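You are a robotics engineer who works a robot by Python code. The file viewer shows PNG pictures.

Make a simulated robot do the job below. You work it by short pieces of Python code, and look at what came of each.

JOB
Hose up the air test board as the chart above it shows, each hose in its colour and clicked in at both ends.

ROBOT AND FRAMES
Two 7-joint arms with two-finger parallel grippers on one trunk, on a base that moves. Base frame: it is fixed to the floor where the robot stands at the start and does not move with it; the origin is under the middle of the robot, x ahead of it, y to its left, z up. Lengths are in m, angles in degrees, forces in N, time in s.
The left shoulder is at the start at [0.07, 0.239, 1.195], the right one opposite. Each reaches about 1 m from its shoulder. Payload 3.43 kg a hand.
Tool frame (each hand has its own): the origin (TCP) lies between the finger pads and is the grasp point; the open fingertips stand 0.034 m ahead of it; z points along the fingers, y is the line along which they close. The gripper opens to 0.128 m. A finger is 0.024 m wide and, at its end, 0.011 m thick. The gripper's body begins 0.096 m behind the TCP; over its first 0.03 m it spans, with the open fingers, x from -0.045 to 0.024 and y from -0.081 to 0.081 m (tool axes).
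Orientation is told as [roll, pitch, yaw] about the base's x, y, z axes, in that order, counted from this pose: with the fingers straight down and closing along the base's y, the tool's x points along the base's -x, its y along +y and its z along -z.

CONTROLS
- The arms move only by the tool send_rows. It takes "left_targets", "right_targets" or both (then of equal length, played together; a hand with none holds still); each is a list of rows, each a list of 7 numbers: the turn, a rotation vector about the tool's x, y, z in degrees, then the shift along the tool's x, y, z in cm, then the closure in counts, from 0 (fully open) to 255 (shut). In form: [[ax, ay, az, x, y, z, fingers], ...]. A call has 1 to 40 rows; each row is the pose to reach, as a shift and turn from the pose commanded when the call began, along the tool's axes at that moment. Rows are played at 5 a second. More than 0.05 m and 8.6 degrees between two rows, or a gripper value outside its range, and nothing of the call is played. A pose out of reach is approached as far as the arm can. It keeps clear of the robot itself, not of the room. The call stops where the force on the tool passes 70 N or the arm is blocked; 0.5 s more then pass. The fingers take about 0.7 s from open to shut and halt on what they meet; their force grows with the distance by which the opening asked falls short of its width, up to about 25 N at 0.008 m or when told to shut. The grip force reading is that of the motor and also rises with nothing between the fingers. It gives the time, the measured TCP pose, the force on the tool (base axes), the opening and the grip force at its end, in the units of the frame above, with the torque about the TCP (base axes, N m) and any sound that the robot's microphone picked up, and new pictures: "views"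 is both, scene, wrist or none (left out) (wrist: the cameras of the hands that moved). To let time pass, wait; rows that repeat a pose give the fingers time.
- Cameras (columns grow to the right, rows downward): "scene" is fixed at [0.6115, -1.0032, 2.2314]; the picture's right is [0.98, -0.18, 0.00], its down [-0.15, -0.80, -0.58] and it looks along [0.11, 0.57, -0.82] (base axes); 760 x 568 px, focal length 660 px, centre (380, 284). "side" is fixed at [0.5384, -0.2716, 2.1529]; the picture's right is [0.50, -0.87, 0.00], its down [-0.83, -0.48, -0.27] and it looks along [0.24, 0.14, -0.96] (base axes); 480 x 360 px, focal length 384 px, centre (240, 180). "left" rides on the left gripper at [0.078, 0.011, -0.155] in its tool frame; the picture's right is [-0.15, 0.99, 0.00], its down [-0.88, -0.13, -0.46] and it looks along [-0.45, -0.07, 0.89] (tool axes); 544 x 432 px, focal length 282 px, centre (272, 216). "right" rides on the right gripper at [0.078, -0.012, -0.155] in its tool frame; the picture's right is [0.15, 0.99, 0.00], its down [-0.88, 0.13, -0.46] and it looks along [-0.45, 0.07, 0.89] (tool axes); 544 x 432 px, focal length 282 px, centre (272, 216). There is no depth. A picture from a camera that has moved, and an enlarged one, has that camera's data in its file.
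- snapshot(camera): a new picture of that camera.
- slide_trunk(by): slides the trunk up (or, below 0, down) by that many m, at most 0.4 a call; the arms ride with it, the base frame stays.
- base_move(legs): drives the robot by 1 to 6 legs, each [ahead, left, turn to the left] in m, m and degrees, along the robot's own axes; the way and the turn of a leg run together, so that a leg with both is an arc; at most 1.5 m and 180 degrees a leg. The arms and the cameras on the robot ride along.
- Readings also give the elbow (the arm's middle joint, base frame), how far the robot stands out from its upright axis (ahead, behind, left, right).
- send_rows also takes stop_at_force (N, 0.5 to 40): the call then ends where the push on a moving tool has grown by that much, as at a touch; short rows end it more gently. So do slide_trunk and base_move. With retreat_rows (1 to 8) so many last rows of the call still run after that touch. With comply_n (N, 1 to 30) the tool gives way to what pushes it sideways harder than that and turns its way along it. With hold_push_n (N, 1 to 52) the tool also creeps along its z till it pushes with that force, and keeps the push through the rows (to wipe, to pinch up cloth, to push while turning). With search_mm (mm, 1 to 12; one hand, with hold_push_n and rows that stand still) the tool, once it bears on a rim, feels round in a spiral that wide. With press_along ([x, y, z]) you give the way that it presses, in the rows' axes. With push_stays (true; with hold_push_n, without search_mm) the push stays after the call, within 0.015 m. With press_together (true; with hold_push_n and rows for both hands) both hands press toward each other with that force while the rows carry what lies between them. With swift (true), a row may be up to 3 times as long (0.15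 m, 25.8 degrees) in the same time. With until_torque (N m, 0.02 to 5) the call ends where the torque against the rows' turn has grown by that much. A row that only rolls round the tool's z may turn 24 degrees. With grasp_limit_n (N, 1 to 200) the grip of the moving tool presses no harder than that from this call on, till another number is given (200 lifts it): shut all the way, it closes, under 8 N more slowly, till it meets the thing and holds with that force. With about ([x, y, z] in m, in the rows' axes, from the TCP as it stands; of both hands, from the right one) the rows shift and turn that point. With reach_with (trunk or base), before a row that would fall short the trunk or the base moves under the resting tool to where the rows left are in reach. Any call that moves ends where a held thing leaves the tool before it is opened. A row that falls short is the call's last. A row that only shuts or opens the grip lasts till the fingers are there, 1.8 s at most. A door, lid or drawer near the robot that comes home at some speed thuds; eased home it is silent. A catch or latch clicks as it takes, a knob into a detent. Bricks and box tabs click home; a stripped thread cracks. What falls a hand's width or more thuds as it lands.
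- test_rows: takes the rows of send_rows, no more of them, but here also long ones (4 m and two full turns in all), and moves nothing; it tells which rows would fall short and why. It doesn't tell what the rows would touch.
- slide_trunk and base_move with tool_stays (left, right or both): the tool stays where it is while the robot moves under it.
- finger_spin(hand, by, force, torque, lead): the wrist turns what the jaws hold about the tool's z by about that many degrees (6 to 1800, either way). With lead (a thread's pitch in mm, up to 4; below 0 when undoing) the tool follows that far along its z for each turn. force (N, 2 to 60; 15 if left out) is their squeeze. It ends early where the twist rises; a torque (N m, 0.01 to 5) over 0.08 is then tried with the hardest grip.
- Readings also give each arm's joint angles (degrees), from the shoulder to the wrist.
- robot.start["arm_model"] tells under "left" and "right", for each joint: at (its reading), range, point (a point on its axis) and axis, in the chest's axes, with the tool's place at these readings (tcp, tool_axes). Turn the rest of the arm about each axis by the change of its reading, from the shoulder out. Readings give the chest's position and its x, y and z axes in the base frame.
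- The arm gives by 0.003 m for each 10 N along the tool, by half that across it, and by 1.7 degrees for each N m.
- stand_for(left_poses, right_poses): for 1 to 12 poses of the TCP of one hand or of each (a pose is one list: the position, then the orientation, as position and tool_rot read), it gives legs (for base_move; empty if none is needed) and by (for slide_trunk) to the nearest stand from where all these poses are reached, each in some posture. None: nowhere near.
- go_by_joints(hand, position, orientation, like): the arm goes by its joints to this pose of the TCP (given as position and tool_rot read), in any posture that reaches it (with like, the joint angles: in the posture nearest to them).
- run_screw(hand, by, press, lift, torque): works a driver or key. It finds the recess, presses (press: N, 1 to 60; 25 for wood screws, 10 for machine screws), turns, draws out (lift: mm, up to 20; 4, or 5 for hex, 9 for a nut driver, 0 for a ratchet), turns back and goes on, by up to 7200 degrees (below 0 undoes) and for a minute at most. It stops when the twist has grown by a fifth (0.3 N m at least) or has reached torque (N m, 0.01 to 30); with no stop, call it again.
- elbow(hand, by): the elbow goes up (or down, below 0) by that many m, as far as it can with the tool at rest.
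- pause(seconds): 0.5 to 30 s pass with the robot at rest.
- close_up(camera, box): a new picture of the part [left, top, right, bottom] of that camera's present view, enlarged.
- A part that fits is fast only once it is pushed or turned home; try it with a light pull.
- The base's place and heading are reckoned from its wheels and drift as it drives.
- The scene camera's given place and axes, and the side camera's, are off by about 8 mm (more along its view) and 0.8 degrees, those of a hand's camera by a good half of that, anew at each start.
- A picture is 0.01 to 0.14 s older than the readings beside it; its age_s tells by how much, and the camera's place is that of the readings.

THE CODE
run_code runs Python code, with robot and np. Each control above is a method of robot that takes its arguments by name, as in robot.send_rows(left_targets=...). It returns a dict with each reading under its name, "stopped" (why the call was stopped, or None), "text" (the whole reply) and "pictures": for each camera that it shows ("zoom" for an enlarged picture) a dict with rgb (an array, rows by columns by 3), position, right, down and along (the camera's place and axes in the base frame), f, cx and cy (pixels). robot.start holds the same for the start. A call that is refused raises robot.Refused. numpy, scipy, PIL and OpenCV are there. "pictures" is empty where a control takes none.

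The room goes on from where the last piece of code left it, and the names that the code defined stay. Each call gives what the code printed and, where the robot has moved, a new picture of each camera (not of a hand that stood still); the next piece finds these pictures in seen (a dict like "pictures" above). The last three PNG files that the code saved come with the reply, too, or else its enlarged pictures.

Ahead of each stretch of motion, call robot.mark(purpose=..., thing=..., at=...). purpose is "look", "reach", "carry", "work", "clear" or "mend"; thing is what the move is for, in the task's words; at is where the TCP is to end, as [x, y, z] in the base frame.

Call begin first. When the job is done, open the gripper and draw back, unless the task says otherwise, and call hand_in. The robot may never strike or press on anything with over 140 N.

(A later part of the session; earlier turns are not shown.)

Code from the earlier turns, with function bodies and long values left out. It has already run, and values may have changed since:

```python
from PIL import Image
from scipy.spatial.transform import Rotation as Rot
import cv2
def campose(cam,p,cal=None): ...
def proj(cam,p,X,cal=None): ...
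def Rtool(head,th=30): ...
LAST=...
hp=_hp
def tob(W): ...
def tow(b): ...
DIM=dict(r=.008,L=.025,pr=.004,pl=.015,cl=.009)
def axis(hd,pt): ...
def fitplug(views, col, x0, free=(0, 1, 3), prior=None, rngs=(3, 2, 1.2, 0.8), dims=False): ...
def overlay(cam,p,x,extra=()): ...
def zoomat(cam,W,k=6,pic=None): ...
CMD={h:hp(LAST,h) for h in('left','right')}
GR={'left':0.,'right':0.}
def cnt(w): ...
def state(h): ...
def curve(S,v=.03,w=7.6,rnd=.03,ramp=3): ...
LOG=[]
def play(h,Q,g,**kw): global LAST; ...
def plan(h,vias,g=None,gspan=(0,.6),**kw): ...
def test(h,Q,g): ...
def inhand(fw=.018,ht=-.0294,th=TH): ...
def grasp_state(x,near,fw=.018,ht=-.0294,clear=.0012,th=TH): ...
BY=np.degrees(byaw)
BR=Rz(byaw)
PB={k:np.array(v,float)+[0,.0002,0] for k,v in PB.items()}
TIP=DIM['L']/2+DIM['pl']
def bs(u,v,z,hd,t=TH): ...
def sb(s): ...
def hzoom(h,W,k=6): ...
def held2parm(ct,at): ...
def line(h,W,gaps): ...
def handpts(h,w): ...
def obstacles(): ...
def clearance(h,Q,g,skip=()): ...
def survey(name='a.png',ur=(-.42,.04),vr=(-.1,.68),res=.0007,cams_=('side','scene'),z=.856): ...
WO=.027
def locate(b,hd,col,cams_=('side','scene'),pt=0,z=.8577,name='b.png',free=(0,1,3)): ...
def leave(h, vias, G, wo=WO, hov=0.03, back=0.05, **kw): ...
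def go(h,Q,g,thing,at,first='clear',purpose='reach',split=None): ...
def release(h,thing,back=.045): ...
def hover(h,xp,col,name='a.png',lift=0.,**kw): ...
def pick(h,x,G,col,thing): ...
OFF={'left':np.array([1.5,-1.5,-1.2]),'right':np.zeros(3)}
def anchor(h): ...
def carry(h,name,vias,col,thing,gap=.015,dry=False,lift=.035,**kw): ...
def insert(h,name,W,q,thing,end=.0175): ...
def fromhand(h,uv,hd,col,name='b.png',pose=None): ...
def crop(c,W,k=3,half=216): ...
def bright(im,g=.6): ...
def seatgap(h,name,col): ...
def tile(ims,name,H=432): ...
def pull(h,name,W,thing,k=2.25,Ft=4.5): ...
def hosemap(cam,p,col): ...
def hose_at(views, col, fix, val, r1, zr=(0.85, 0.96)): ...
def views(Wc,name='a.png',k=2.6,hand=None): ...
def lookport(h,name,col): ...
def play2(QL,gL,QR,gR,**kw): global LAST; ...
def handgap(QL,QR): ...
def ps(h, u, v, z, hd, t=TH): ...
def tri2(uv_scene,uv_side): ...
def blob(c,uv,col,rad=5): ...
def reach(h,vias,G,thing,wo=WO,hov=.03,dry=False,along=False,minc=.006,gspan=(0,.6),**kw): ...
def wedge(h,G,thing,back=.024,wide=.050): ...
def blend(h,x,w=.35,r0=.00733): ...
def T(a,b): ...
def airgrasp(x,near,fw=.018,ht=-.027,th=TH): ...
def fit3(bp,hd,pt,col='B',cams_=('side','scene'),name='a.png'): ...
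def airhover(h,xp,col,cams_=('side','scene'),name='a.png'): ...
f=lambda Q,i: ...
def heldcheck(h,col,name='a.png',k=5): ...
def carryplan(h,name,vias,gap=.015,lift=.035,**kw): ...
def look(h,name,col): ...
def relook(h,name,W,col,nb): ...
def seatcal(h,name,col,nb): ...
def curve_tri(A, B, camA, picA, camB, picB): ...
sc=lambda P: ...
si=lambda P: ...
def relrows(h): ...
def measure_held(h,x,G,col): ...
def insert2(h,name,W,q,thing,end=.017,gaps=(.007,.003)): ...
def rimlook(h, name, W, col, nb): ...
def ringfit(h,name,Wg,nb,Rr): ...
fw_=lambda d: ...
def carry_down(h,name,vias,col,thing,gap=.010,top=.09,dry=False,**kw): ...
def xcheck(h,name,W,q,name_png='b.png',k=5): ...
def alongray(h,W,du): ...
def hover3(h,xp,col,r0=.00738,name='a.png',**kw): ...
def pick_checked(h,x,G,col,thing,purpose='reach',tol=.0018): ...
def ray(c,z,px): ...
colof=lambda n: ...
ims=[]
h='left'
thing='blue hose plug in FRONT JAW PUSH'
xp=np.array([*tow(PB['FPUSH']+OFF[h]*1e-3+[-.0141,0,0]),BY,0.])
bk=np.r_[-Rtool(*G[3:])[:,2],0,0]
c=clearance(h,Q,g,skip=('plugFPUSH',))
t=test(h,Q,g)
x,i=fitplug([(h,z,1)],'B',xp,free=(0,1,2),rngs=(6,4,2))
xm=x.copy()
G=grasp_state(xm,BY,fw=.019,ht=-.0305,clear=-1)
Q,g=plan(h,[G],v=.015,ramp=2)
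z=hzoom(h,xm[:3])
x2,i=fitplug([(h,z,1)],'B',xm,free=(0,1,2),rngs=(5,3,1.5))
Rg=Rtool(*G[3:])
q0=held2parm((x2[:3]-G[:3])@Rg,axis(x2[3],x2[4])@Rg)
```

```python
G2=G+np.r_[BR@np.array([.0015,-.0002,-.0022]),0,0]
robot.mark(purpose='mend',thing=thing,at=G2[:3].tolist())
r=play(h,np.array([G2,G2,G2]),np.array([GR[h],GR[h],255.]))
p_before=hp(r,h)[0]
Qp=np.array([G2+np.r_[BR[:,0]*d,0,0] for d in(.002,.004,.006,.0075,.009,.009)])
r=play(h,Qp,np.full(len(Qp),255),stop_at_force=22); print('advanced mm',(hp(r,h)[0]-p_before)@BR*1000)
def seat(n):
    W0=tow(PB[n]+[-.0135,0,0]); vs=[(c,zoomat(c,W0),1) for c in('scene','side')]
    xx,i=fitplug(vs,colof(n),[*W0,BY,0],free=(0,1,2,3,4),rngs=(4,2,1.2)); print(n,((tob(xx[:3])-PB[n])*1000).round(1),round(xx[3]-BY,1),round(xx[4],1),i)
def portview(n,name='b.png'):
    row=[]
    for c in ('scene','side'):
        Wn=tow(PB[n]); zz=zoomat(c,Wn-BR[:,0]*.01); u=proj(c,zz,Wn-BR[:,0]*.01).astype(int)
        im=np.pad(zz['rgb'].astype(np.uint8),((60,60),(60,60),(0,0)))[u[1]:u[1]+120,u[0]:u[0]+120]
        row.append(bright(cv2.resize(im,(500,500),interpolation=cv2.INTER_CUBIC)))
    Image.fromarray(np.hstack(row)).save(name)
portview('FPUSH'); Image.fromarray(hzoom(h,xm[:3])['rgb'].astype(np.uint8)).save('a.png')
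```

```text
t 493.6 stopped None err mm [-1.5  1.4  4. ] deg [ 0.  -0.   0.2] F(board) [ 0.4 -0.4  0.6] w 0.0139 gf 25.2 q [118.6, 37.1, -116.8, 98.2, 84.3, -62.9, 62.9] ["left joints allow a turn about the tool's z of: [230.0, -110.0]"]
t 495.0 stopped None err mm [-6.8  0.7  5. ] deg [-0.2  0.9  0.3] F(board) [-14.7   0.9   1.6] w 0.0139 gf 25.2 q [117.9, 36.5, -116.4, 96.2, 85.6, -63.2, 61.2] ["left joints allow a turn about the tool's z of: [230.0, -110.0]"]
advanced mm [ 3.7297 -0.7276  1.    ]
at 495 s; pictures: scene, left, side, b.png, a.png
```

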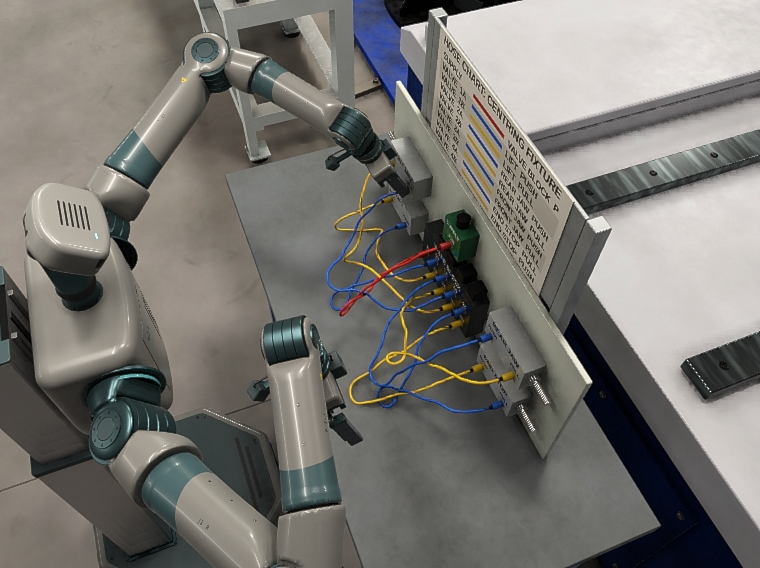

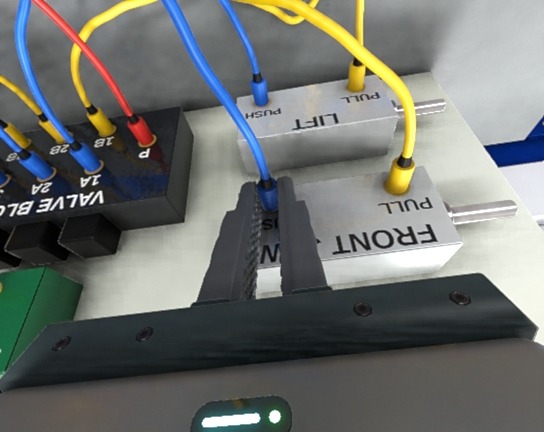

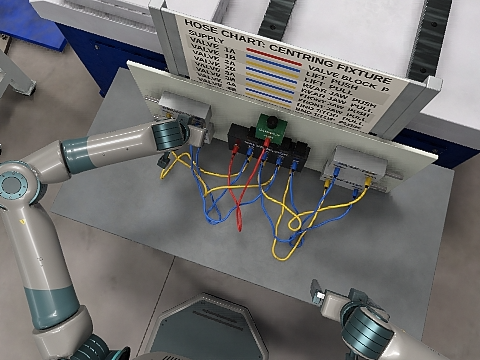

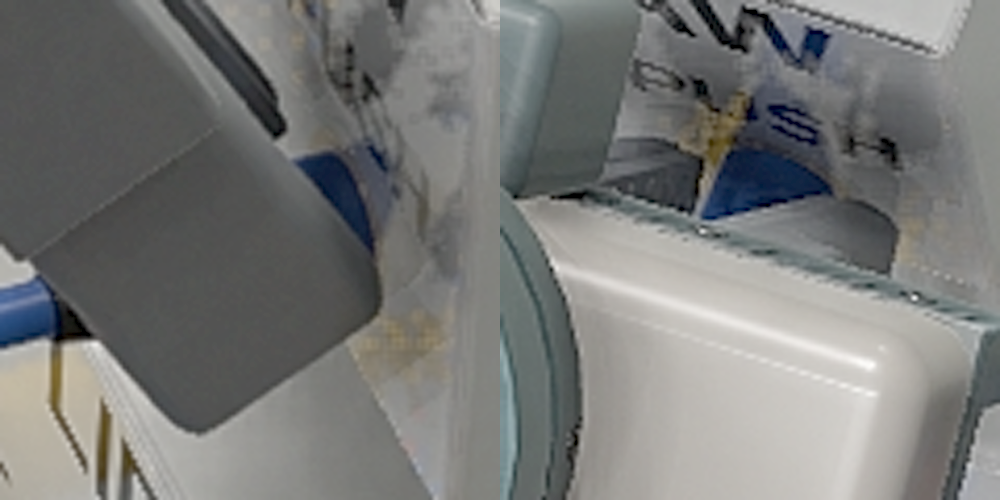

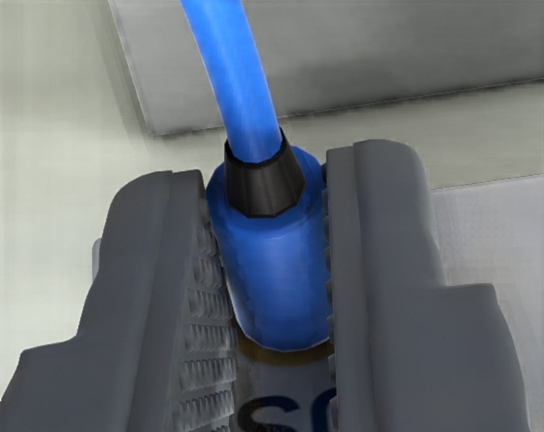

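```python
p_home=hp(LAST,h)[0]
Qp=np.array([G2+np.r_[BR[:,0]*d,0,0] for d in(.004,.001,.001,.001)])
robot.mark(purpose='work',thing='light pull: '+thing,at=Qp[-1,:3].tolist())
r=play(h,Qp,np.full(len(Qp),255)); print('moved',(hp(r,h)[0]-p_home)@BR*1000, r.get(h+'_mean force'))
portview('FPUSH'); Image.fromarray(hzoom(h,xm[:3])['rgb'].astype(np.uint8)).save('a.png')
```

```text
t 495.9 stopped None err mm [0.1 1.8 4. ] deg [ 0.1 -0.2  0.3] F(board) [2.5 2.  1.4] w 0.0139 gf 25.4 q [118.3, 37.1, -116.5, 98.0, 83.8, -62.9, 63.1] ["left joints allow a turn about the tool's z of: [230.0, -110.0]"]
moved [-1.1036  1.1323 -1.    ] [1.45, 1.56, 1.83]
at 496 s; pictures: scene, side, b.png, a.png
```

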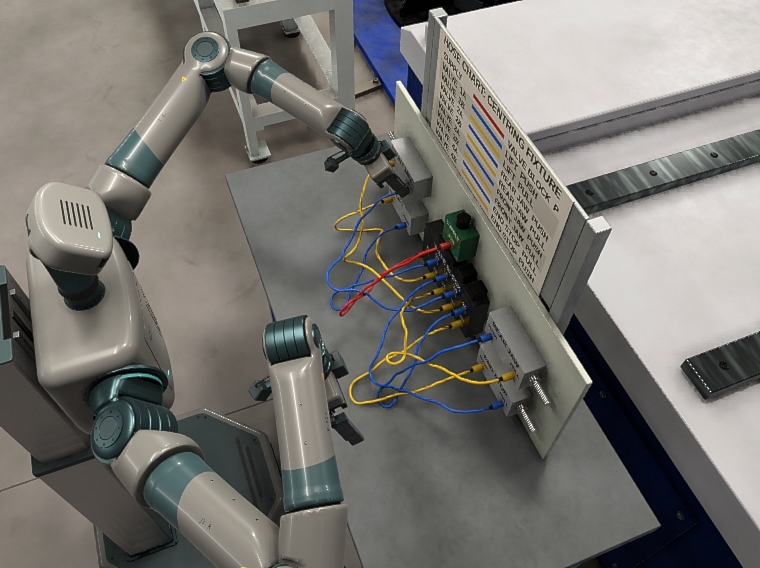

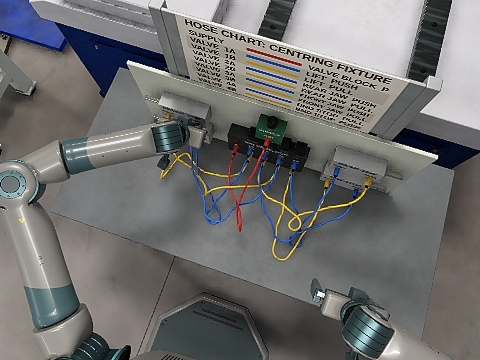

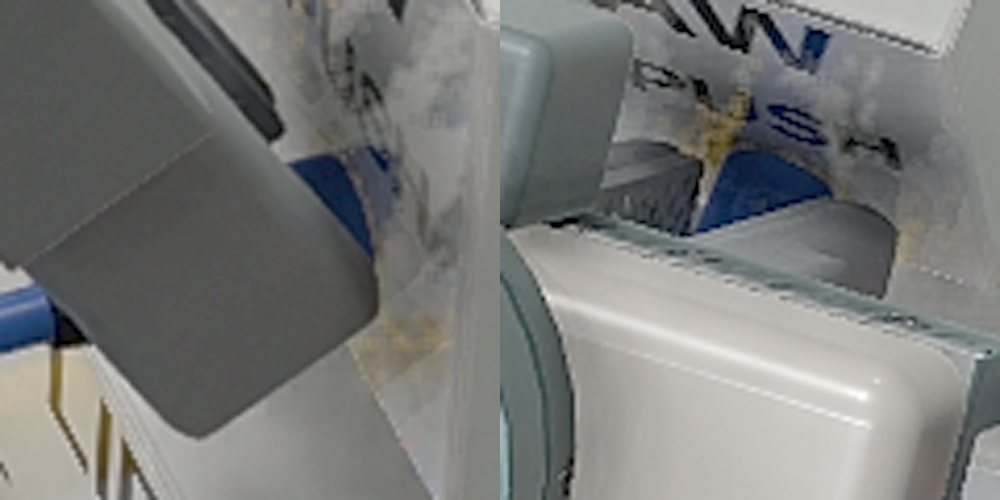

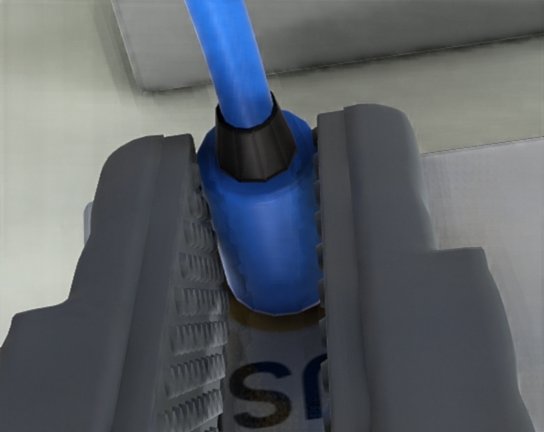

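```python
s=state(h); bk=np.r_[-CMD[h][1][:,2],0,0]; PKL=bs(-.33,.42,1.18,0,15)
Q=np.vstack([s,curve([s,s+bk*.08,PKL],v=.035,w=8)]); n=len(Q)
g=np.r_[np.full(6,cnt(WO)),np.linspace(cnt(WO),0,n-6)]
clearance(h,Q,g,skip=('plugFPUSH',)); t=test(h,Q,g); assert 'every row' in t
robot.mark(purpose='clear',thing=thing,at=PKL[:3].tolist()); r=play(h,Q,g)
for n in('FPUSH','FPULL','2B','2A','3A','3B'): seat(n)
portview('FPUSH')
print({k:v.round(4).tolist() for k,v in PB.items()})
```

```text
near: {'cyl11.0': (0.0021, 0)}
16 rows: every row is in reach
t 500.6 stopped None err mm [-2.9 -0.8  3.2] deg [-0.1 -0.1 -0.1] F(board) [ 0.2 -0.   0. ] w 0.128 gf 0.1 q [145.7, 76.4, -113.2, 124.9, 106.8, -98.1, 47.7] ["left joints allow a turn about the tool's z of: [220.0, -120.0]"]
FPUSH [-11.5   0.4  -0.7] 0.8 -0.4 {'n': [67, 68], 'med': 0.11041243950153612}
FPULL [-11.3   0.4  -0.8] 1.1 0.9 {'n': [64, 66], 'med': 0.13604856423121914}
2B [-13.3   0.3  -0.3] -0.2 -1.6 {'n': [66, 50], 'med': 0.07800225421740786}
2A [-12.    0.2  -0.7] -0.2 1.7 {'n': [68, 58], 'med': 0.04701794416995084}
3A [-11.9   0.2  -0.6] -0.2 1.1 {'n': [68, 68], 'med': 0.08857950529740642}
3B [-11.9   0.9  -0.8] -1.7 -0.3 {'n': [64, 44], 'med': 0.08329912418786059}
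{'P': [0.0, 0.1002, 0.9557], 'AIR': [0.0, 0.0002, 1.103], '1A': [0.0, 0.0502, 0.9826], '1B': [0.0, 0.0502, 0.929], '2A': [0.0, 0.0002, 0.9826], '2B': [0.0, 0.0002, 0.929], '3A': [0.0, -0.0498, 0.9826], '3B': [0.0, -0.0498, 0.929], '4A': [0.0, -0.0998, 0.9826], '4B': [0.0, -0.0998, 0.929], 'LPUSH': [-0.005, 0.2222, 0.9306], 'LPULL': [-0.005, 0.3182, 0.9306], 'FPUSH': [-0.005, 0.2222, 1.0604], 'FPULL': [-0.005, 0.3182, 1.0604], 'RPUSH': [-0.005, -0.2218, 1.0604], 'RPULL': [-0.005, -0.3178, 1.0604], 'EPUSH': [-0.005, -0.2218, 0.9306], 'EPULL': [-0.005, -0.3178, 0.9306]}
at 501 s; pictures: scene, left, side, b.png
```

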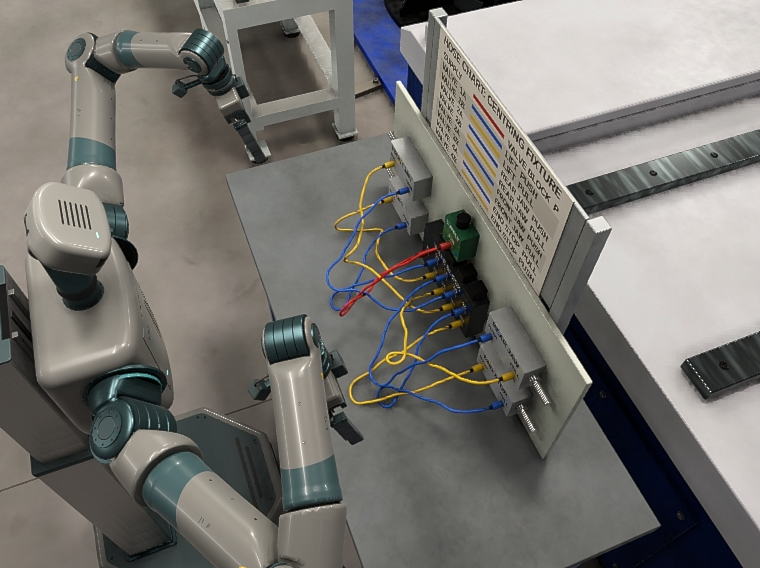

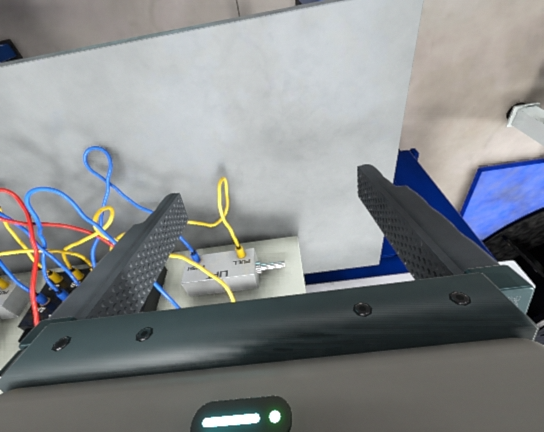

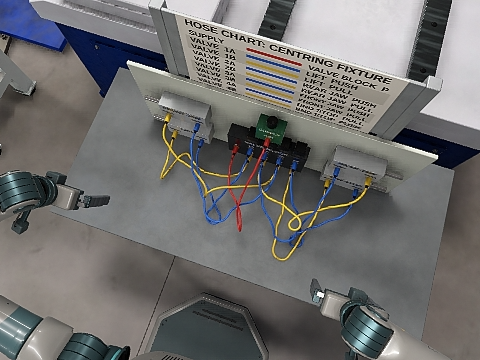

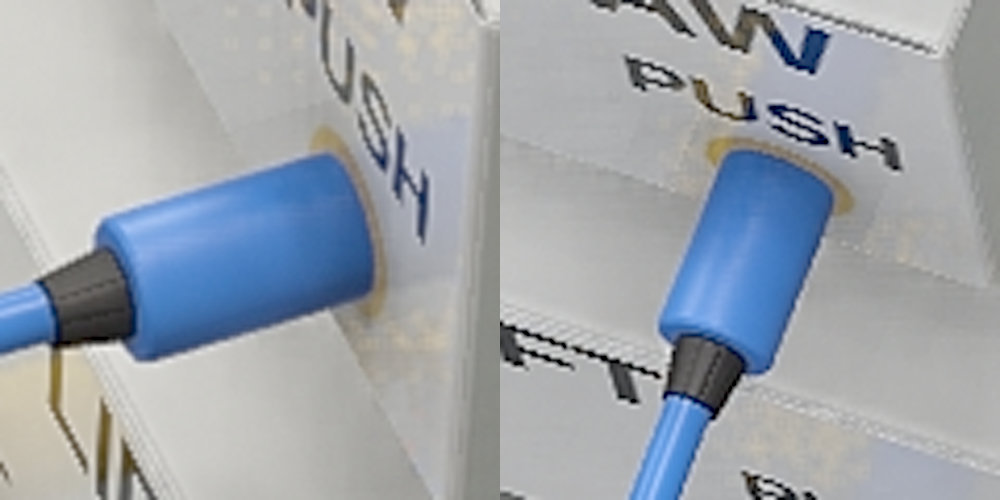

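```python
ZZ={c:robot.close_up(camera=c,box=b)['pictures']['zoom'] for c,b in (('side',[205,135,345,240]),('scene',[335,235,485,385]))}
for c,z in ZZ.items():
    im=bright(z['rgb'].astype(np.uint8)); k=3 if c=='side' else 2; im=cv2.resize(im,None,fx=k,fy=k,interpolation=cv2.INTER_CUBIC); print(c,im.shape)
    Image.fromarray(im).save(c+'_z.png')
```

```text
side (1080, 1440, 3)
scene (1136, 1520, 3)
at 501 s; pictures: side_z.png, scene_z.png
```

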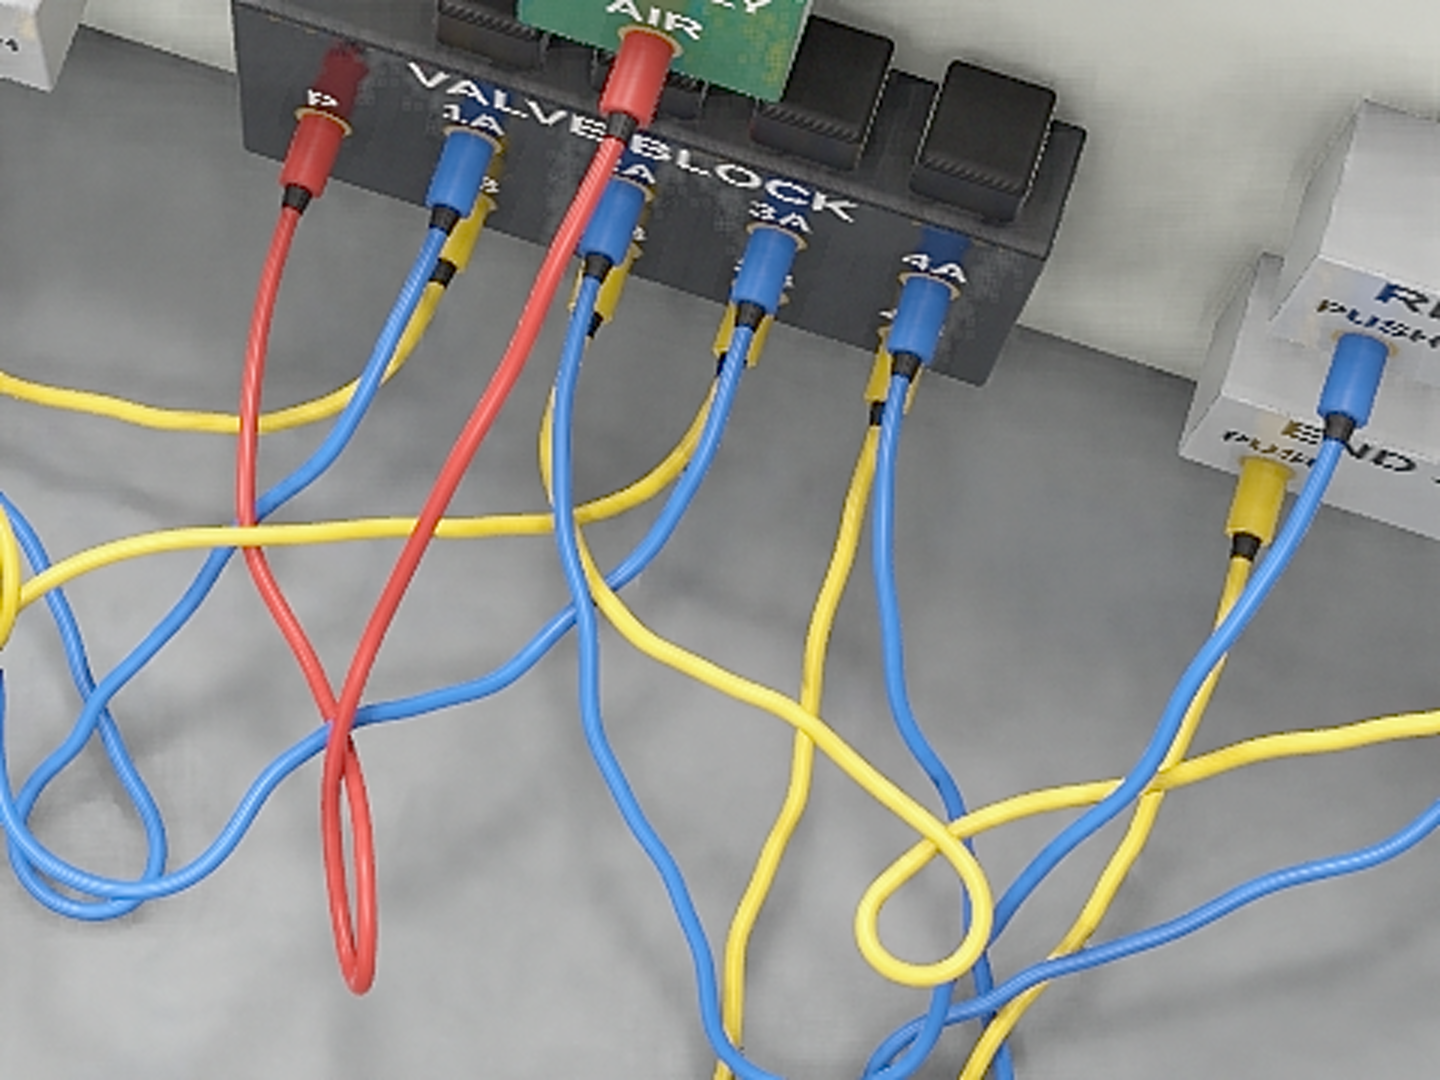

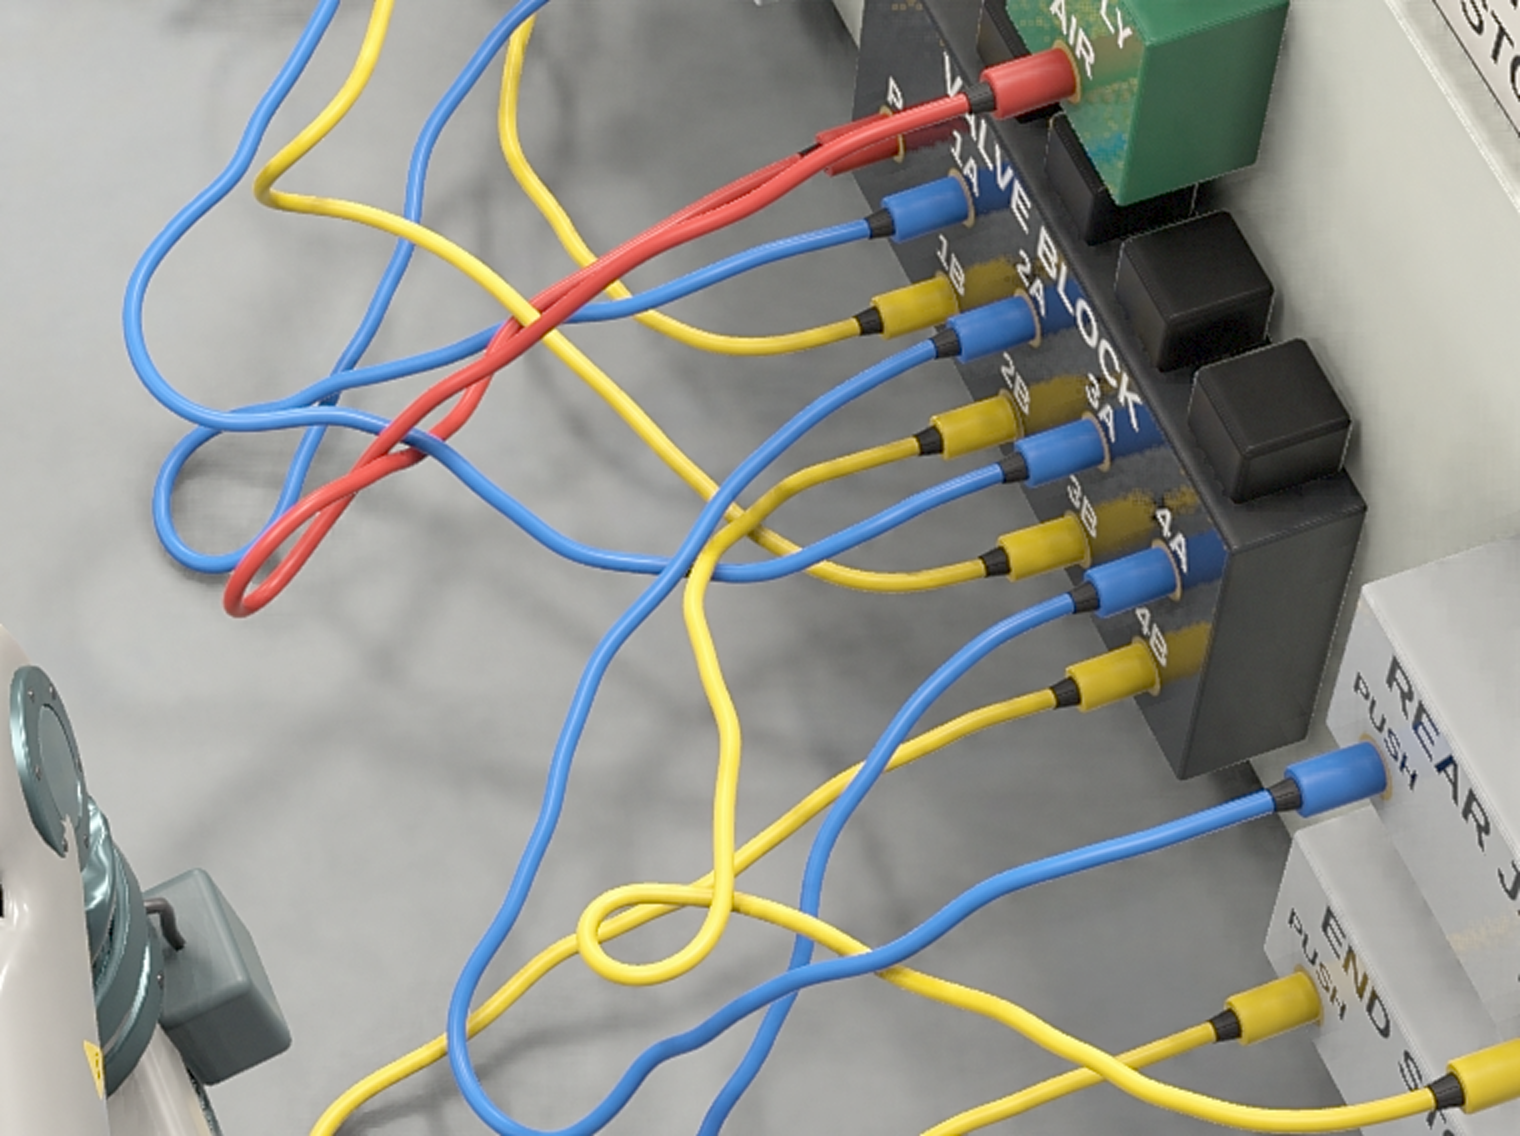

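```python
TR={
'2A':([(592,280),(572,350),(562,430),(566,520),(585,600),(590,700),(615,790),(670,880),(705,970),(720,1040)],[(935,348),(860,385),(790,435),(730,495),(680,565),(610,645),(565,750),(535,860),(480,960),(457,1040)]),
'2B':([(590,335),(553,410),(547,460),(575,540),(610,605),(660,650),(740,690),(810,725),(880,790),(950,845),(985,920)],[(918,445),(850,462),(790,485),(740,525),(700,570),(695,620),(725,710),(728,780),(724,860),(718,925),(660,975)]),
'3A':([(745,330),(722,410),(690,490),(640,560),(570,618),(500,678),(420,705),(350,718),(280,770),(230,840)],[(1002,472),(920,505),(840,550),(760,574),(680,570),(580,552),(500,500),(430,445),(350,417),(260,420)]),
'3B':([(720,380),(695,440),(650,488),(580,515),(480,524),(340,530),(180,538),(80,568)],[(985,567),(910,582),(840,575),(760,535),(680,460),(560,345),(470,265),(370,215)]),
'4A':([(900,378),(887,450),(884,550),(892,660),(915,745),(952,800),(970,900)],[(1072,602),(1000,635),(930,690),(870,765),(825,840),(805,930),(785,1010)]),
'4B':([(874,428),(845,530),(815,640),(805,740),(795,810),(745,915)],[(1055,697),(960,730),(870,770),(790,825),(700,888),(560,950)]),
'AIR':([(615,138),(570,230),(520,340),(460,460),(410,570),(360,680),(332,780),(335,900),(358,990)],[(968,102),(880,130),(800,172),(720,218),(620,265),(530,335),(430,400),(350,485),(270,545),(235,605)]),
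'1A':([(440,232),(400,320),(355,410),(305,475),(250,520)],[(868,228),(780,248),(700,280),(620,308),(540,320)]),
'1B':([(437,288),(405,350),(350,400),(270,422),(180,420)],[(858,325),(790,342),(720,343),(650,320),(590,265)]),
}
def rays(c,pts,k):
    z=ZZ[c]; P=np.array(pts,float); s=np.r_[0,np.cumsum(np.linalg.norm(np.diff(P,axis=0),axis=1))]
    from scipy.interpolate import CubicSpline
    P=CubicSpline(s,P)(np.linspace(0,s[-1],300))/k
    o,Rc=campose(c,z); d=np.c_[(P[:,0]-z['cx'])/z['f'],(P[:,1]-z['cy'])/z['f'],np.ones(len(P))]@Rc.T
    return o,d/np.linalg.norm(d,axis=1)[:,None]
HZ={}
for n,(a,b) in TR.items():
    o1,d1=rays('side',a,3); o2,d2=rays('scene',b,2); out=[]; j0=0
    for i in range(0,300,5):
        nn=np.cross(d1[i],d2); e=np.abs(nn@(o2-o1))/np.linalg.norm(nn,axis=1); e[:max(0,j0-2)]=9; e[j0+40:]=9; j=e.argmin()
        if e[j]<.0012:
            t=np.linalg.lstsq(np.c_[d1[i],-d2[j]],o2-o1,rcond=None)[0]; out.append(tob(o1+d1[i]*t[0])); j0=j
    HZ[n]=np.array(out); print(n,HZ[n][::6].round(3).tolist())
```

```text
2A [[-0.031, 0.0, 0.981], [-0.056, -0.001, 0.976], [-0.08, -0.006, 0.97], [-0.102, -0.015, 0.965], [-0.122, -0.028, 0.959], [-0.143, -0.037, 0.948], [-0.164, -0.048, 0.937], [-0.179, -0.065, 0.924], [-0.194, -0.084, 0.914], [-0.212, -0.1, 0.905]]
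2B [[-0.034, -0.002, 0.934], [-0.059, 0.001, 0.931], [-0.086, -0.006, 0.937], [-0.11, -0.024, 0.952], [-0.129, -0.044, 0.963], [-0.128, -0.068, 0.931], [-0.138, -0.092, 0.963], [-0.148, -0.115, 0.977], [-0.158, -0.136, 0.977], [-0.168, -0.158, 0.983]]
3A [[-0.032, -0.05, 0.982], [-0.057, -0.051, 0.981], [-0.078, -0.05, 0.969], [-0.099, -0.044, 0.957], [-0.119, -0.032, 0.949], [-0.14, -0.02, 0.947], [-0.161, -0.007, 0.955], [-0.176, 0.013, 0.965], [-0.191, 0.032, 0.973], [-0.214, 0.042, 0.982]]
3B [[-0.031, -0.047, 0.924], [-0.056, -0.045, 0.927], [-0.078, -0.034, 0.93], [-0.092, -0.016, 0.93], [-0.103, 0.005, 0.935], [-0.114, 0.026, 0.943], [-0.123, 0.046, 0.948], [-0.131, 0.067, 0.949], [-0.14, 0.088, 0.952], [-0.151, 0.107, 0.955]]
4A [[-0.031, -0.1, 0.982], [-0.049, -0.102, 0.982], [-0.066, -0.105, 0.981], [-0.081, -0.11, 0.977], [-0.095, -0.116, 0.97], [-0.109, -0.123, 0.961], [-0.122, -0.131, 0.95], [-0.131, -0.142, 0.936], [-0.14, -0.156, 0.927]]
4B [[-0.031, -0.099, 0.926], [-0.049, -0.1, 0.927], [-0.066, -0.1, 0.927], [-0.082, -0.1, 0.924], [-0.098, -0.101, 0.92], [-0.113, -0.104, 0.916], [-0.129, -0.107, 0.912], [-0.145, -0.111, 0.909], [-0.16, -0.113, 0.904], [-0.175, -0.112, 0.898]]
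AIR [[-0.03, 0.001, 1.102], [-0.055, 0.004, 1.096], [-0.078, 0.007, 1.084], [-0.1, 0.012, 1.067], [-0.124, 0.016, 1.055], [-0.146, 0.02, 1.035], [-0.169, 0.024, 1.013], [-0.192, 0.027, 0.993], [-0.215, 0.024, 0.969], [-0.242, 0.013, 0.971]]
1A [[-0.032, 0.05, 0.981], [-0.044, 0.051, 0.983], [-0.055, 0.052, 0.983], [-0.066, 0.053, 0.98], [-0.076, 0.054, 0.977], [-0.086, 0.056, 0.972], [-0.096, 0.059, 0.967], [-0.105, 0.063, 0.961], [-0.114, 0.068, 0.954], [-0.122, 0.074, 0.948]]
1B [[-0.033, 0.05, 0.93], [-0.044, 0.051, 0.929], [-0.054, 0.053, 0.928], [-0.064, 0.056, 0.926], [-0.073, 0.062, 0.924], [-0.08, 0.069, 0.921], [-0.085, 0.077, 0.917], [-0.088, 0.087, 0.912], [-0.091, 0.098, 0.906], [-0.093, 0.109, 0.902]]
at 501 s; pictures: none, as the robot has not moved
```

```python
def boxes(h,w):
    sg=1 if h=='left' else -1; B={}
    for s_ in(1,-1):
        for nm,lo,hi in(('tip',[-.012,w/2,0],[.012,w/2+.011,.034]),('fin',[-.013,w/2,-.096],[.013,w/2+.017,0])):
            lo=np.array(lo)*[1,s_,1]; hi=np.array(hi)*[1,s_,1]; B[nm+str(s_)]=(np.minimum(lo,hi),np.maximum(lo,hi))
    B['body']=([-.024,-.068,-.17],[.024,.068,-.096]); B['bump']=([-.047,-.02,-.16],[-.024,.02,-.105]); B['wrist']=([-.042,-.042,-.27],[.042,.042,-.17]); B['cam']=([.04,sg*.012-.022,-.2],[.11,sg*.012+.022,-.145])
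    return B
def Rroll(phi,t,hd=0): return Rot.from_rotvec(BR[:,0]*np.radians(phi)).as_matrix()@Rtool(BY+hd,t)
OB={}
for n,P in HZ.items():
    P=np.vstack([np.linspace(a,b,3) for a,b in zip(P[:-1],P[1:])]); OB['h'+n]=(P,.0027)
for n in PB: OB['p'+n]=(PB[n]+np.linspace(-.018,-.003,6)[:,None]*[1,0,0],.0074); OB['b'+n]=(PB[n]+np.array([-.024,-.028,-.031])[:,None]*[1,0,0],.0045)
OBW={n:(np.array([tow(p) for p in P]),r_) for n,(P,r_) in OB.items() if n not in('p2B','b2B')}
def room(h,p,R,w,out=None):
    out={} if out is None else out
    for bn,(lo,hi) in boxes(h,w).items():
        for n,(P,r_) in OBW.items():
            L=(P-p)@R; d=np.maximum(np.array(lo)-L,L-np.array(hi)); d=(np.linalg.norm(np.maximum(d,0),axis=1)+np.minimum(d.max(1),0)).min()-r_
            if d<out.get((bn,n),.012): out[(bn,n)]=d
    P=tob(p+handpts(h,w)@R.T)
    for n,(lo,hi) in obstacles().items():
        if n.startswith('plug'): continue
        d=np.linalg.norm(np.maximum(0,np.maximum(np.array(lo)-P,P-np.array(hi))),axis=1).min()
        if d<out.get(('hand',n),.012): out[('hand',n)]=d
    return out
C2=tow(PB['2B']+[-.0133,0,0])
print((Rroll(40,30)[:,2])@BR)
for phi in(20,26,38,43,48,55,65,-26,-43):
  for t in(22,30,38):
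    hh='right' if phi>0 else 'left'
    R=Rroll(phi,t); fw=.019+(t-30)*.0005; p=C2-R@inhand(fw,-.0305+(t-30)*.0003,t); out={}
    for s in(0,.015,.03,.05,.07,.1): room(hh,p-R[:,2]*s,R,.023,out)
    print(phi,t,[(k[0]+'/'+k[1],round(v*1000,1)) for k,v in sorted(out.items(),key=lambda kv:kv[1])[:6]])
```

```text
[ 0.5     0.5567 -0.6634]
20 22 [('body/hAIR', np.float64(-11.7)), ('fin1/b2A', np.float64(-11.3)), ('fin1/h2A', np.float64(-9.2)), ('tip1/b2A', np.float64(-8.7)), ('tip1/h2A', np.float64(-7.7)), ('fin-1/b3A', np.float64(-4.3))]
20 30 [('body/hAIR', np.float64(-12.7)), ('fin1/h2A', np.float64(-9.0)), ('tip1/h2A', np.float64(-8.1)), ('fin1/b2A', np.float64(-6.4)), ('tip1/b2A', np.float64(-5.4)), ('fin-1/h3A', np.float64(-2.4))]
20 38 [('body/hAIR', np.float64(-12.8)), ('fin1/h2A', np.float64(-8.4)), ('tip1/h2A', np.float64(-8.1)), ('fin-1/h3A', np.float64(-1.7)), ('fin1/b2A', np.float64(0.4)), ('tip1/b2A', np.float64(1.4))]
26 22 [('fin-1/h3A', np.float64(-9.7)), ('fin1/b2A', np.float64(-9.5)), ('fin1/h2A', np.float64(-8.9)), ('fin-1/b3A', np.float64(-6.1)), ('fin1/p2A', np.float64(-5.1)), ('tip-1/b3A', np.float64(-5.1))]
26 30 [('fin1/h2A', np.float64(-9.7)), ('fin-1/h3A', np.float64(-9.1)), ('fin1/b2A', np.float64(-7.5)), ('tip1/h2A', np.float64(-4.3)), ('tip-1/h3A', np.float64(-3.6)), ('tip1/b2A', np.float64(-3.5))]
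26 38 [('fin1/h2A', np.float64(-11.0)), ('fin-1/h3A', np.float64(-7.7)), ('tip1/h2A', np.float64(-6.0)), ('tip-1/h3A', np.float64(-2.3)), ('body/hAIR', np.float64(-1.5)), ('fin1/b2A', np.float64(-1.0))]
38 22 [('fin1/p2A', np.float64(-2.9)), ('fin1/h2A', np.float64(-0.7)), ('fin1/b2A', np.float64(-0.0)), ('fin-1/h3A', np.float64(0.0)), ('tip-1/h3A', np.float64(0.4)), ('fin-1/b3A', np.float64(0.6))]
38 30 [('fin-1/h3A', np.float64(-2.7)), ('tip-1/h3A', np.float64(-2.7)), ('fin1/h2A', np.float64(-2.1)), ('body/h4A', np.float64(-1.9)), ('fin1/p2A', np.float64(-0.5)), ('fin1/b2A', np.float64(-0.0))]
38 38 [('fin-1/h3A', np.float64(-5.4)), ('tip-1/h3A', np.float64(-4.9)), ('fin1/h2A', np.float64(-3.7)), ('body/h4A', np.float64(-3.0)), ('fin1/b2A', np.float64(-0.0)), ('tip1/h2A', np.float64(1.9))]
43 22 [('body/h4A', np.float64(-0.1)), ('fin1/p2A', np.float64(0.7)), ('fin-1/p3B', np.float64(1.1)), ('fin1/h2A', np.float64(2.7)), ('fin1/b2A', np.float64(3.6)), ('fin-1/b3B', np.float64(3.6))]
43 30 [('body/h4A', np.float64(-7.4)), ('fin1/h2A', np.float64(1.4)), ('fin1/p2A', np.float64(1.5)), ('fin-1/p3B', np.float64(1.7)), ('fin-1/h3A', np.float64(2.6)), ('tip-1/h3A', np.float64(2.8))]
43 38 [('body/h4A', np.float64(-9.1)), ('fin-1/h3A', np.float64(-1.0)), ('tip-1/h3A', np.float64(-0.6)), ('fin1/h2A', np.float64(-0.5)), ('fin-1/h3B', np.float64(3.4)), ('fin1/b2A', np.float64(3.6))]
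48 22 [('body/h4A', np.float64(-3.8)), ('fin-1/h4A', np.float64(-2.8)), ('fin-1/p3B', np.float64(-2.4)), ('fin-1/b3B', np.float64(0.5)), ('fin1/b3A', np.float64(0.6)), ('tip1/b3A', np.float64(0.7))]
48 30 [('body/h4A', np.float64(-11.1)), ('fin-1/p3B', np.float64(-1.6)), ('fin-1/b3B', np.float64(0.5)), ('fin-1/h4A', np.float64(0.5)), ('fin-1/h3B', np.float64(1.8)), ('fin1/h3A', np.float64(2.3))]
48 38 [('body/h4A', np.float64(-15.2)), ('body/h2B', np.float64(-0.2)), ('fin-1/h3B', np.float64(0.4)), ('fin-1/b3B', np.float64(0.5)), ('fin-1/p3B', np.float64(2.1)), ('fin1/h2A', np.float64(2.7))]
55 22 [('fin-1/h4A', np.float64(-9.9)), ('tip-1/h4A', np.float64(-8.2)), ('fin-1/p3B', np.float64(-7.2)), ('fin1/h3A', np.float64(-6.8)), ('tip1/h3A', np.float64(-6.8)), ('body/h4A', np.float64(-6.6))]
55 30 [('body/h4A', np.float64(-15.0)), ('fin-1/h4A', np.float64(-9.6)), ('tip1/h3A', np.float64(-6.3)), ('fin1/h3A', np.float64(-6.3)), ('tip-1/h4A', np.float64(-5.1)), ('fin-1/b3B', np.float64(-4.3))]
55 38 [('body/h4A', np.float64(-24.1)), ('body/h2B', np.float64(-4.5)), ('fin-1/b3B', np.float64(-4.3)), ('fin1/h3A', np.float64(-4.3)), ('tip1/h3A', np.float64(-4.1)), ('fin-1/h3B', np.float64(-3.7))]
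65 22 [('cam/h2B', np.float64(-21.8)), ('fin-1/b3B', np.float64(-11.9)), ('body/h4A', np.float64(-8.5)), ('fin-1/h3B', np.float64(-8.0)), ('fin-1/p3B', np.float64(-6.2)), ('tip-1/b3B', np.float64(-5.9))]
65 30 [('body/h4A', np.float64(-18.0)), ('cam/h2B', np.float64(-15.2)), ('fin-1/b3B', np.float64(-9.0)), ('fin-1/h3B', np.float64(-8.7)), ('fin1/h3A', np.float64(-8.1)), ('tip-1/b3B', np.float64(-5.9))]
65 38 [('body/h4A', np.float64(-26.5)), ('wrist/h2B', np.float64(-25.2)), ('fin1/h3A', np.float64(-11.0)), ('fin-1/h4A', np.float64(-10.5)), ('fin-1/h3B', np.float64(-9.6)), ('body/h2B', np.float64(-8.2))]
-26 22 [('body/hAIR', np.float64(-12.9)), ('fin-1/b2A', np.float64(-9.5)), ('fin-1/h2A', np.float64(-9.3)), ('fin1/h1A', np.float64(-9.0)), ('fin1/b1A', np.float64(-6.1)), ('fin-1/p2A', np.float64(-5.1))]
-26 30 [('body/hAIR', np.float64(-19.3)), ('fin-1/h2A', np.float64(-9.6)), ('fin1/h1A', np.float64(-8.6)), ('fin-1/b2A', np.float64(-7.5)), ('tip-1/h2A', np.float64(-3.7)), ('tip-1/b2A', np.float64(-3.5))]
-26 38 [('body/hAIR', np.float64(-25.1)), ('fin-1/h2A', np.float64(-9.7)), ('fin1/h1A', np.float64(-7.4)), ('tip-1/h2A', np.float64(-3.7)), ('tip1/h1A', np.float64(-1.9)), ('fin-1/b2A', np.float64(-1.0))]
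-43 22 [('fin-1/p2A', np.float64(0.7)), ('fin1/p1B', np.float64(1.1)), ('fin-1/h2A', np.float64(2.5)), ('fin-1/b2A', np.float64(3.6)), ('fin1/b1B', np.float64(3.6)), ('hand/valve', np.float64(4.4))]
-43 30 [('fin-1/p2A', np.float64(1.5)), ('fin1/p1B', np.float64(1.7)), ('fin-1/h2A', np.float64(2.0)), ('fin1/h1A', np.float64(3.0)), ('tip1/h1A', np.float64(3.3)), ('fin-1/b2A', np.float64(3.6))]
-43 38 [('fin1/h1A', np.float64(-2.4)), ('tip1/h1A', np.float64(-2.0)), ('fin-1/h2A', np.float64(1.6)), ('body/hAIR', np.float64(2.9)), ('fin-1/b2A', np.float64(3.6)), ('fin1/b1B', np.float64(3.6))]
at 501 s; pictures: none, as the robot has not moved
```

```python
TR2={'P':([(293,210),(265,310),(247,430),(247,530),(280,620),(330,710)],[(800,155),(700,205),(600,265),(530,310),(490,365),(455,425),(415,455)]),
'RPUSH':([(1335,442),(1300,530),(1240,620),(1180,715),(1130,790),(1050,860),(995,935)],[(1272,800),(1150,838),(1030,872),(950,915),(880,958),(790,985),(700,1040),(640,1070)]),
'RPULLe':([(950,835),(1040,802),(1160,782),(1280,745),(1430,722)],[(735,902),(830,935),(930,985),(1030,1025),(1120,1075),(1230,1112)])}
def tri(a,b):
    o1,d1=rays('side',a,3); o2,d2=rays('scene',b,2); out=[]; j0=0
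    for i in range(0,300,5):
        nn=np.cross(d1[i],d2); e=np.abs(nn@(o2-o1))/np.linalg.norm(nn,axis=1); e[:max(0,j0-2)]=9; e[j0+40:]=9; j=e.argmin()
        if e[j]<.0012:
            t=np.linalg.lstsq(np.c_[d1[i],-d2[j]],o2-o1,rcond=None)[0]; out.append(tob(o1+d1[i]*t[0])); j0=j
    return np.array(out)
for n,(a,b) in TR2.items():
    P=tri(a,b); print(n,P[::6].round(3).tolist())
    if len(P)>5:
        HZ[n]=P; P=np.vstack([np.linspace(a_,b_,3) for a_,b_ in zip(P[:-1],P[1:])]); OBW['h'+n]=(np.array([tow(p) for p in P]),.0027)
def rows6(h,poses,g):
    p0,Rc=CMD[h]; return [[*np.degrees(Rot.from_matrix(Rc.T@R).as_rotvec()).tolist(),*((p-p0)@Rc*100).tolist(),float(gg)] for (p,R),gg in zip(poses,g)]
for hh,phi in(('right',43),('left',-43)):
    t=25; R=Rroll(phi,t); p=C2-R@inhand(.019,-.031,t)
    poses=[(p-R[:,2]*.09+[0,0,.08],Rroll(phi*.5,t)),(p-R[:,2]*.09,R),(p,R)]
    print(hh,robot.test_rows(**{hh+'_targets':rows6(hh,poses,[200]*3)})['text'])
    for s in(0,.02,.04,.06,.075,.09,.11):
        out=room(hh,p-R[:,2]*s,R,.023); print('  ',s,[(k[0]+'/'+k[1],round(float(v)*1000,1)) for k,v in sorted(out.items(),key=lambda kv:kv[1])[:7]])
```

```text
P [[-0.033, 0.099, 0.961], [-0.05, 0.099, 0.958], [-0.066, 0.097, 0.954], [-0.082, 0.095, 0.95], [-0.099, 0.092, 0.948], [-0.116, 0.087, 0.948], [-0.132, 0.081, 0.95], [-0.146, 0.072, 0.949], [-0.159, 0.06, 0.947], [-0.171, 0.047, 0.95]]
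RPUSH [[-0.036, -0.221, 1.061], [-0.054, -0.221, 1.059], [-0.071, -0.218, 1.055], [-0.086, -0.213, 1.049], [-0.101, -0.209, 1.041], [-0.116, -0.206, 1.03], [-0.13, -0.203, 1.014], [-0.143, -0.198, 0.999], [-0.155, -0.19, 0.984], [-0.167, -0.183, 0.966]]
RPULLe [[-0.163, -0.156, 0.977], [-0.153, -0.167, 0.981], [-0.146, -0.179, 0.987], [-0.141, -0.191, 0.994], [-0.136, -0.203, 1.001], [-0.129, -0.215, 1.006], [-0.122, -0.227, 1.011], [-0.114, -0.238, 1.015], [-0.106, -0.25, 1.017], [-0.1, -0.262, 1.022]]
right every row is in reach
   0 [('body/h4A', -3.7), ('fin1/p2A', 1.4), ('fin-1/p3B', 1.4), ('fin1/h2A', 1.6), ('fin1/b2A', 3.6), ('fin-1/b3B', 3.6), ('fin-1/h3A', 4.0)]
   0.02 [('fin-1/h3A', 4.0), ('fin1/h2A', 6.4), ('tip-1/p3B', 6.8), ('tip1/p2A', 7.3), ('tip1/h2A', 7.7), ('fin-1/h4A', 7.7), ('fin-1/b3A', 8.5)]
   0.04 [('fin-1/h3A', 4.0), ('body/hRPUSH', 4.6), ('tip1/h2A', 7.7), ('fin-1/h4A', 7.7), ('tip1/p2A', 8.0), ('fin1/h3A', 8.6), ('tip-1/h3A', 8.7)]
   0.06 [('tip-1/h3A', 4.2), ('body/hRPUSH', 4.6), ('fin-1/h4A', 7.7), ('tip1/h3A', 8.6), ('tip-1/b3A', 9.0), ('tip1/b3A', 9.0), ('fin-1/h3A', 10.1)]
   0.075 [('tip-1/h3A', 4.2), ('body/hRPUSH', 4.6), ('fin-1/h4A', 7.7), ('tip1/h3A', 8.6), ('tip-1/b3A', 9.4), ('tip1/b3A', 9.4)]
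   0.09 [('body/hRPUSH', 4.6), ('tip-1/h3A', 7.2), ('fin-1/h4A', 11.0)]
   0.11 [('body/hRPUSH', 4.6)]
left every row is in reach
   0 [('fin-1/p2A', 1.4), ('fin1/p1B', 1.4), ('fin-1/h2A', 2.1), ('fin-1/b2A', 3.6), ('fin1/b1B', 3.6), ('tip-1/h2B', 3.9), ('fin1/h1A', 4.6)]
   0.02 [('fin1/h1A', 4.6), ('tip1/p1B', 6.8), ('tip-1/p2A', 7.3), ('fin-1/h2A', 7.4), ('tip-1/h2A', 8.1), ('fin1/b1A', 8.5), ('fin-1/b1A', 8.5)]
   0.04 [('fin1/h1A', 4.6), ('tip-1/p2A', 8.0), ('tip-1/h2A', 8.1), ('tip1/h1A', 8.1), ('fin1/b1A', 8.7), ('fin-1/b1A', 8.7), ('tip1/b1A', 9.0)]
   0.06 [('tip1/h1A', 4.9), ('fin1/h1A', 6.8), ('tip1/b1A', 9.0), ('tip-1/b1A', 9.0), ('tip-1/h1A', 9.5)]
   0.075 [('tip1/h1A', 4.9), ('tip1/b1A', 9.4), ('tip-1/b1A', 9.4), ('tip-1/h1A', 9.5)]
   0.09 [('tip1/h1A', 5.3), ('tip-1/h1A', 12.0)]
   0.11 []
at 501 s; pictures: scene, side
```

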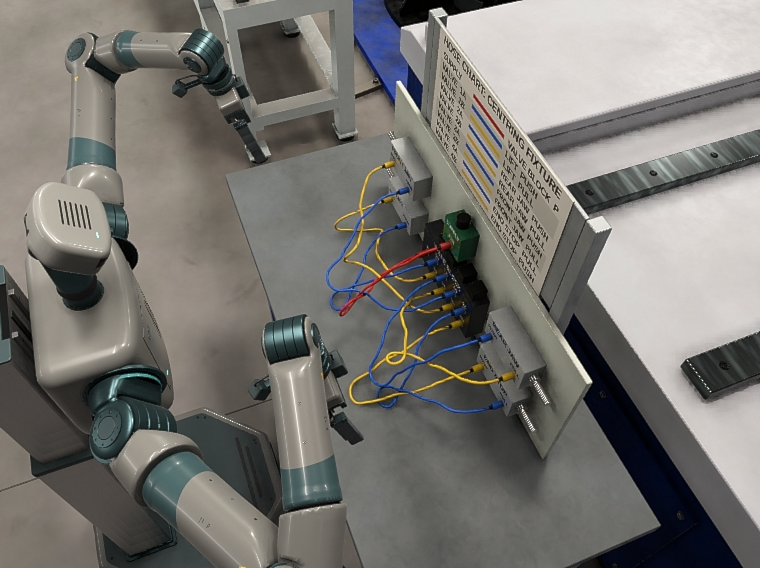

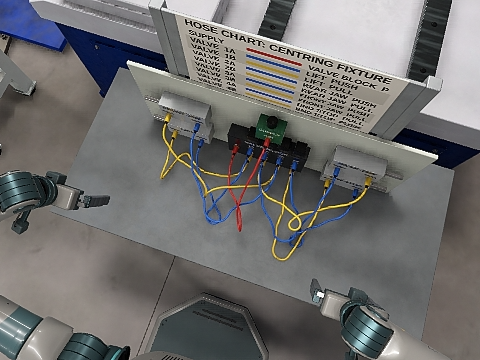

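```python
h='right'; thing='yellow hose plug in VALVE 2B'
def play6(h,Q,g,**kw):
    global LAST
    poses=[(q_[:3],Rroll(q_[3],q_[4])) for q_ in Q]; r=robot.send_rows(**{h+'_targets':rows6(h,poses,g)},**kw); LAST=r
    CMD[h]=hp(r,h) if r['stopped'] else (poses[-1][0].copy(),poses[-1][1]); GR[h]=float(g[-1]); p,R=hp(r,h)
    extra=[l for l in r['text'].split('\n') if not l.startswith(('left_','right_','time_s','trunk','robot x','stands','chest'))]
    print('t',r['time_s'],'stopped',r['stopped'],'err mm',((p-poses[-1][0])@BR*1000).round(1),'deg',np.degrees(Rot.from_matrix(R@poses[-1][1].T).as_rotvec()@BR).round(1),'F(board)',(np.array(r[h+'_contact_force'])@BR).round(1),'w',r[h+'_width'],'gf',r[h+'_grip_force'],'q',r[h+'_joint angles'],'elbow',tob(np.array(r[h+'_elbow'])).round(2),extra)
    return r
def room6(h,Q,g):
    out={}
    for q_,gg in zip(Q,g): room(h,q_[:3],Rroll(q_[3],q_[4]),max(.0145,.128*(1-gg/255)),out)
    print([(k[0]+'/'+k[1],round(float(v)*1000,1)) for k,v in sorted(out.items(),key=lambda kv:kv[1])[:8]]); return out
def test6(h,Q,g):
    t=robot.test_rows(**{h+'_targets':rows6(h,[(q_[:3],Rroll(q_[3],q_[4])) for q_ in Q],g)})['text']; print(len(Q),t); return t
PHI,T2=43.,25.; R2=Rroll(PHI,T2); C2h=C2+BR@OFF[h]*1e-3
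G6=np.r_[C2h-R2@inhand(.0185,-.031,T2),PHI,T2]; bk6=np.r_[-R2[:,2],0,0]
anchor(h); s6=np.r_[CMD[h][0],0,15.]
Q=curve([s6,G6+bk6*.15+np.r_[BR@[-.01,.02,.04],-5,0],G6+bk6*.095],v=.03,w=6)
g=GR[h]+(cnt(.023)-GR[h])*np.clip(np.arange(1,len(Q)+1)/len(Q)/.55,0,1)
out=room6(h,Q,g); t=test6(h,Q,g)
assert 'every row' in t and min(list(out.values())+[1])>.002
robot.mark(purpose='mend',thing=thing,at=G6[:3].tolist()); r=play6(h,Q,g); S6=Q[-1]
z=hzoom(h,C2h,4); Image.fromarray(z['rgb'].astype(np.uint8)).save('a.png')
```

```text
[('body/hRPUSH', 3.6), ('tip-1/h3A', 11.7)]
18 every row is in reach
t 504.8 stopped None err mm [-0.3 -1.8 -1.1] deg [-0.  -0.1 -0.1] F(board) [ 0.4 -0.5  0.1] w 0.023 gf 0.1 q [83.1, 42.1, -83.5, 103.5, 79.4, -44.7, 73.5] elbow [-0.36 -0.51  1.16] ["right joints allow a turn about the tool's z of: [100.0, -240.0]"]
at 505 s; pictures: scene, right, side, a.png
```

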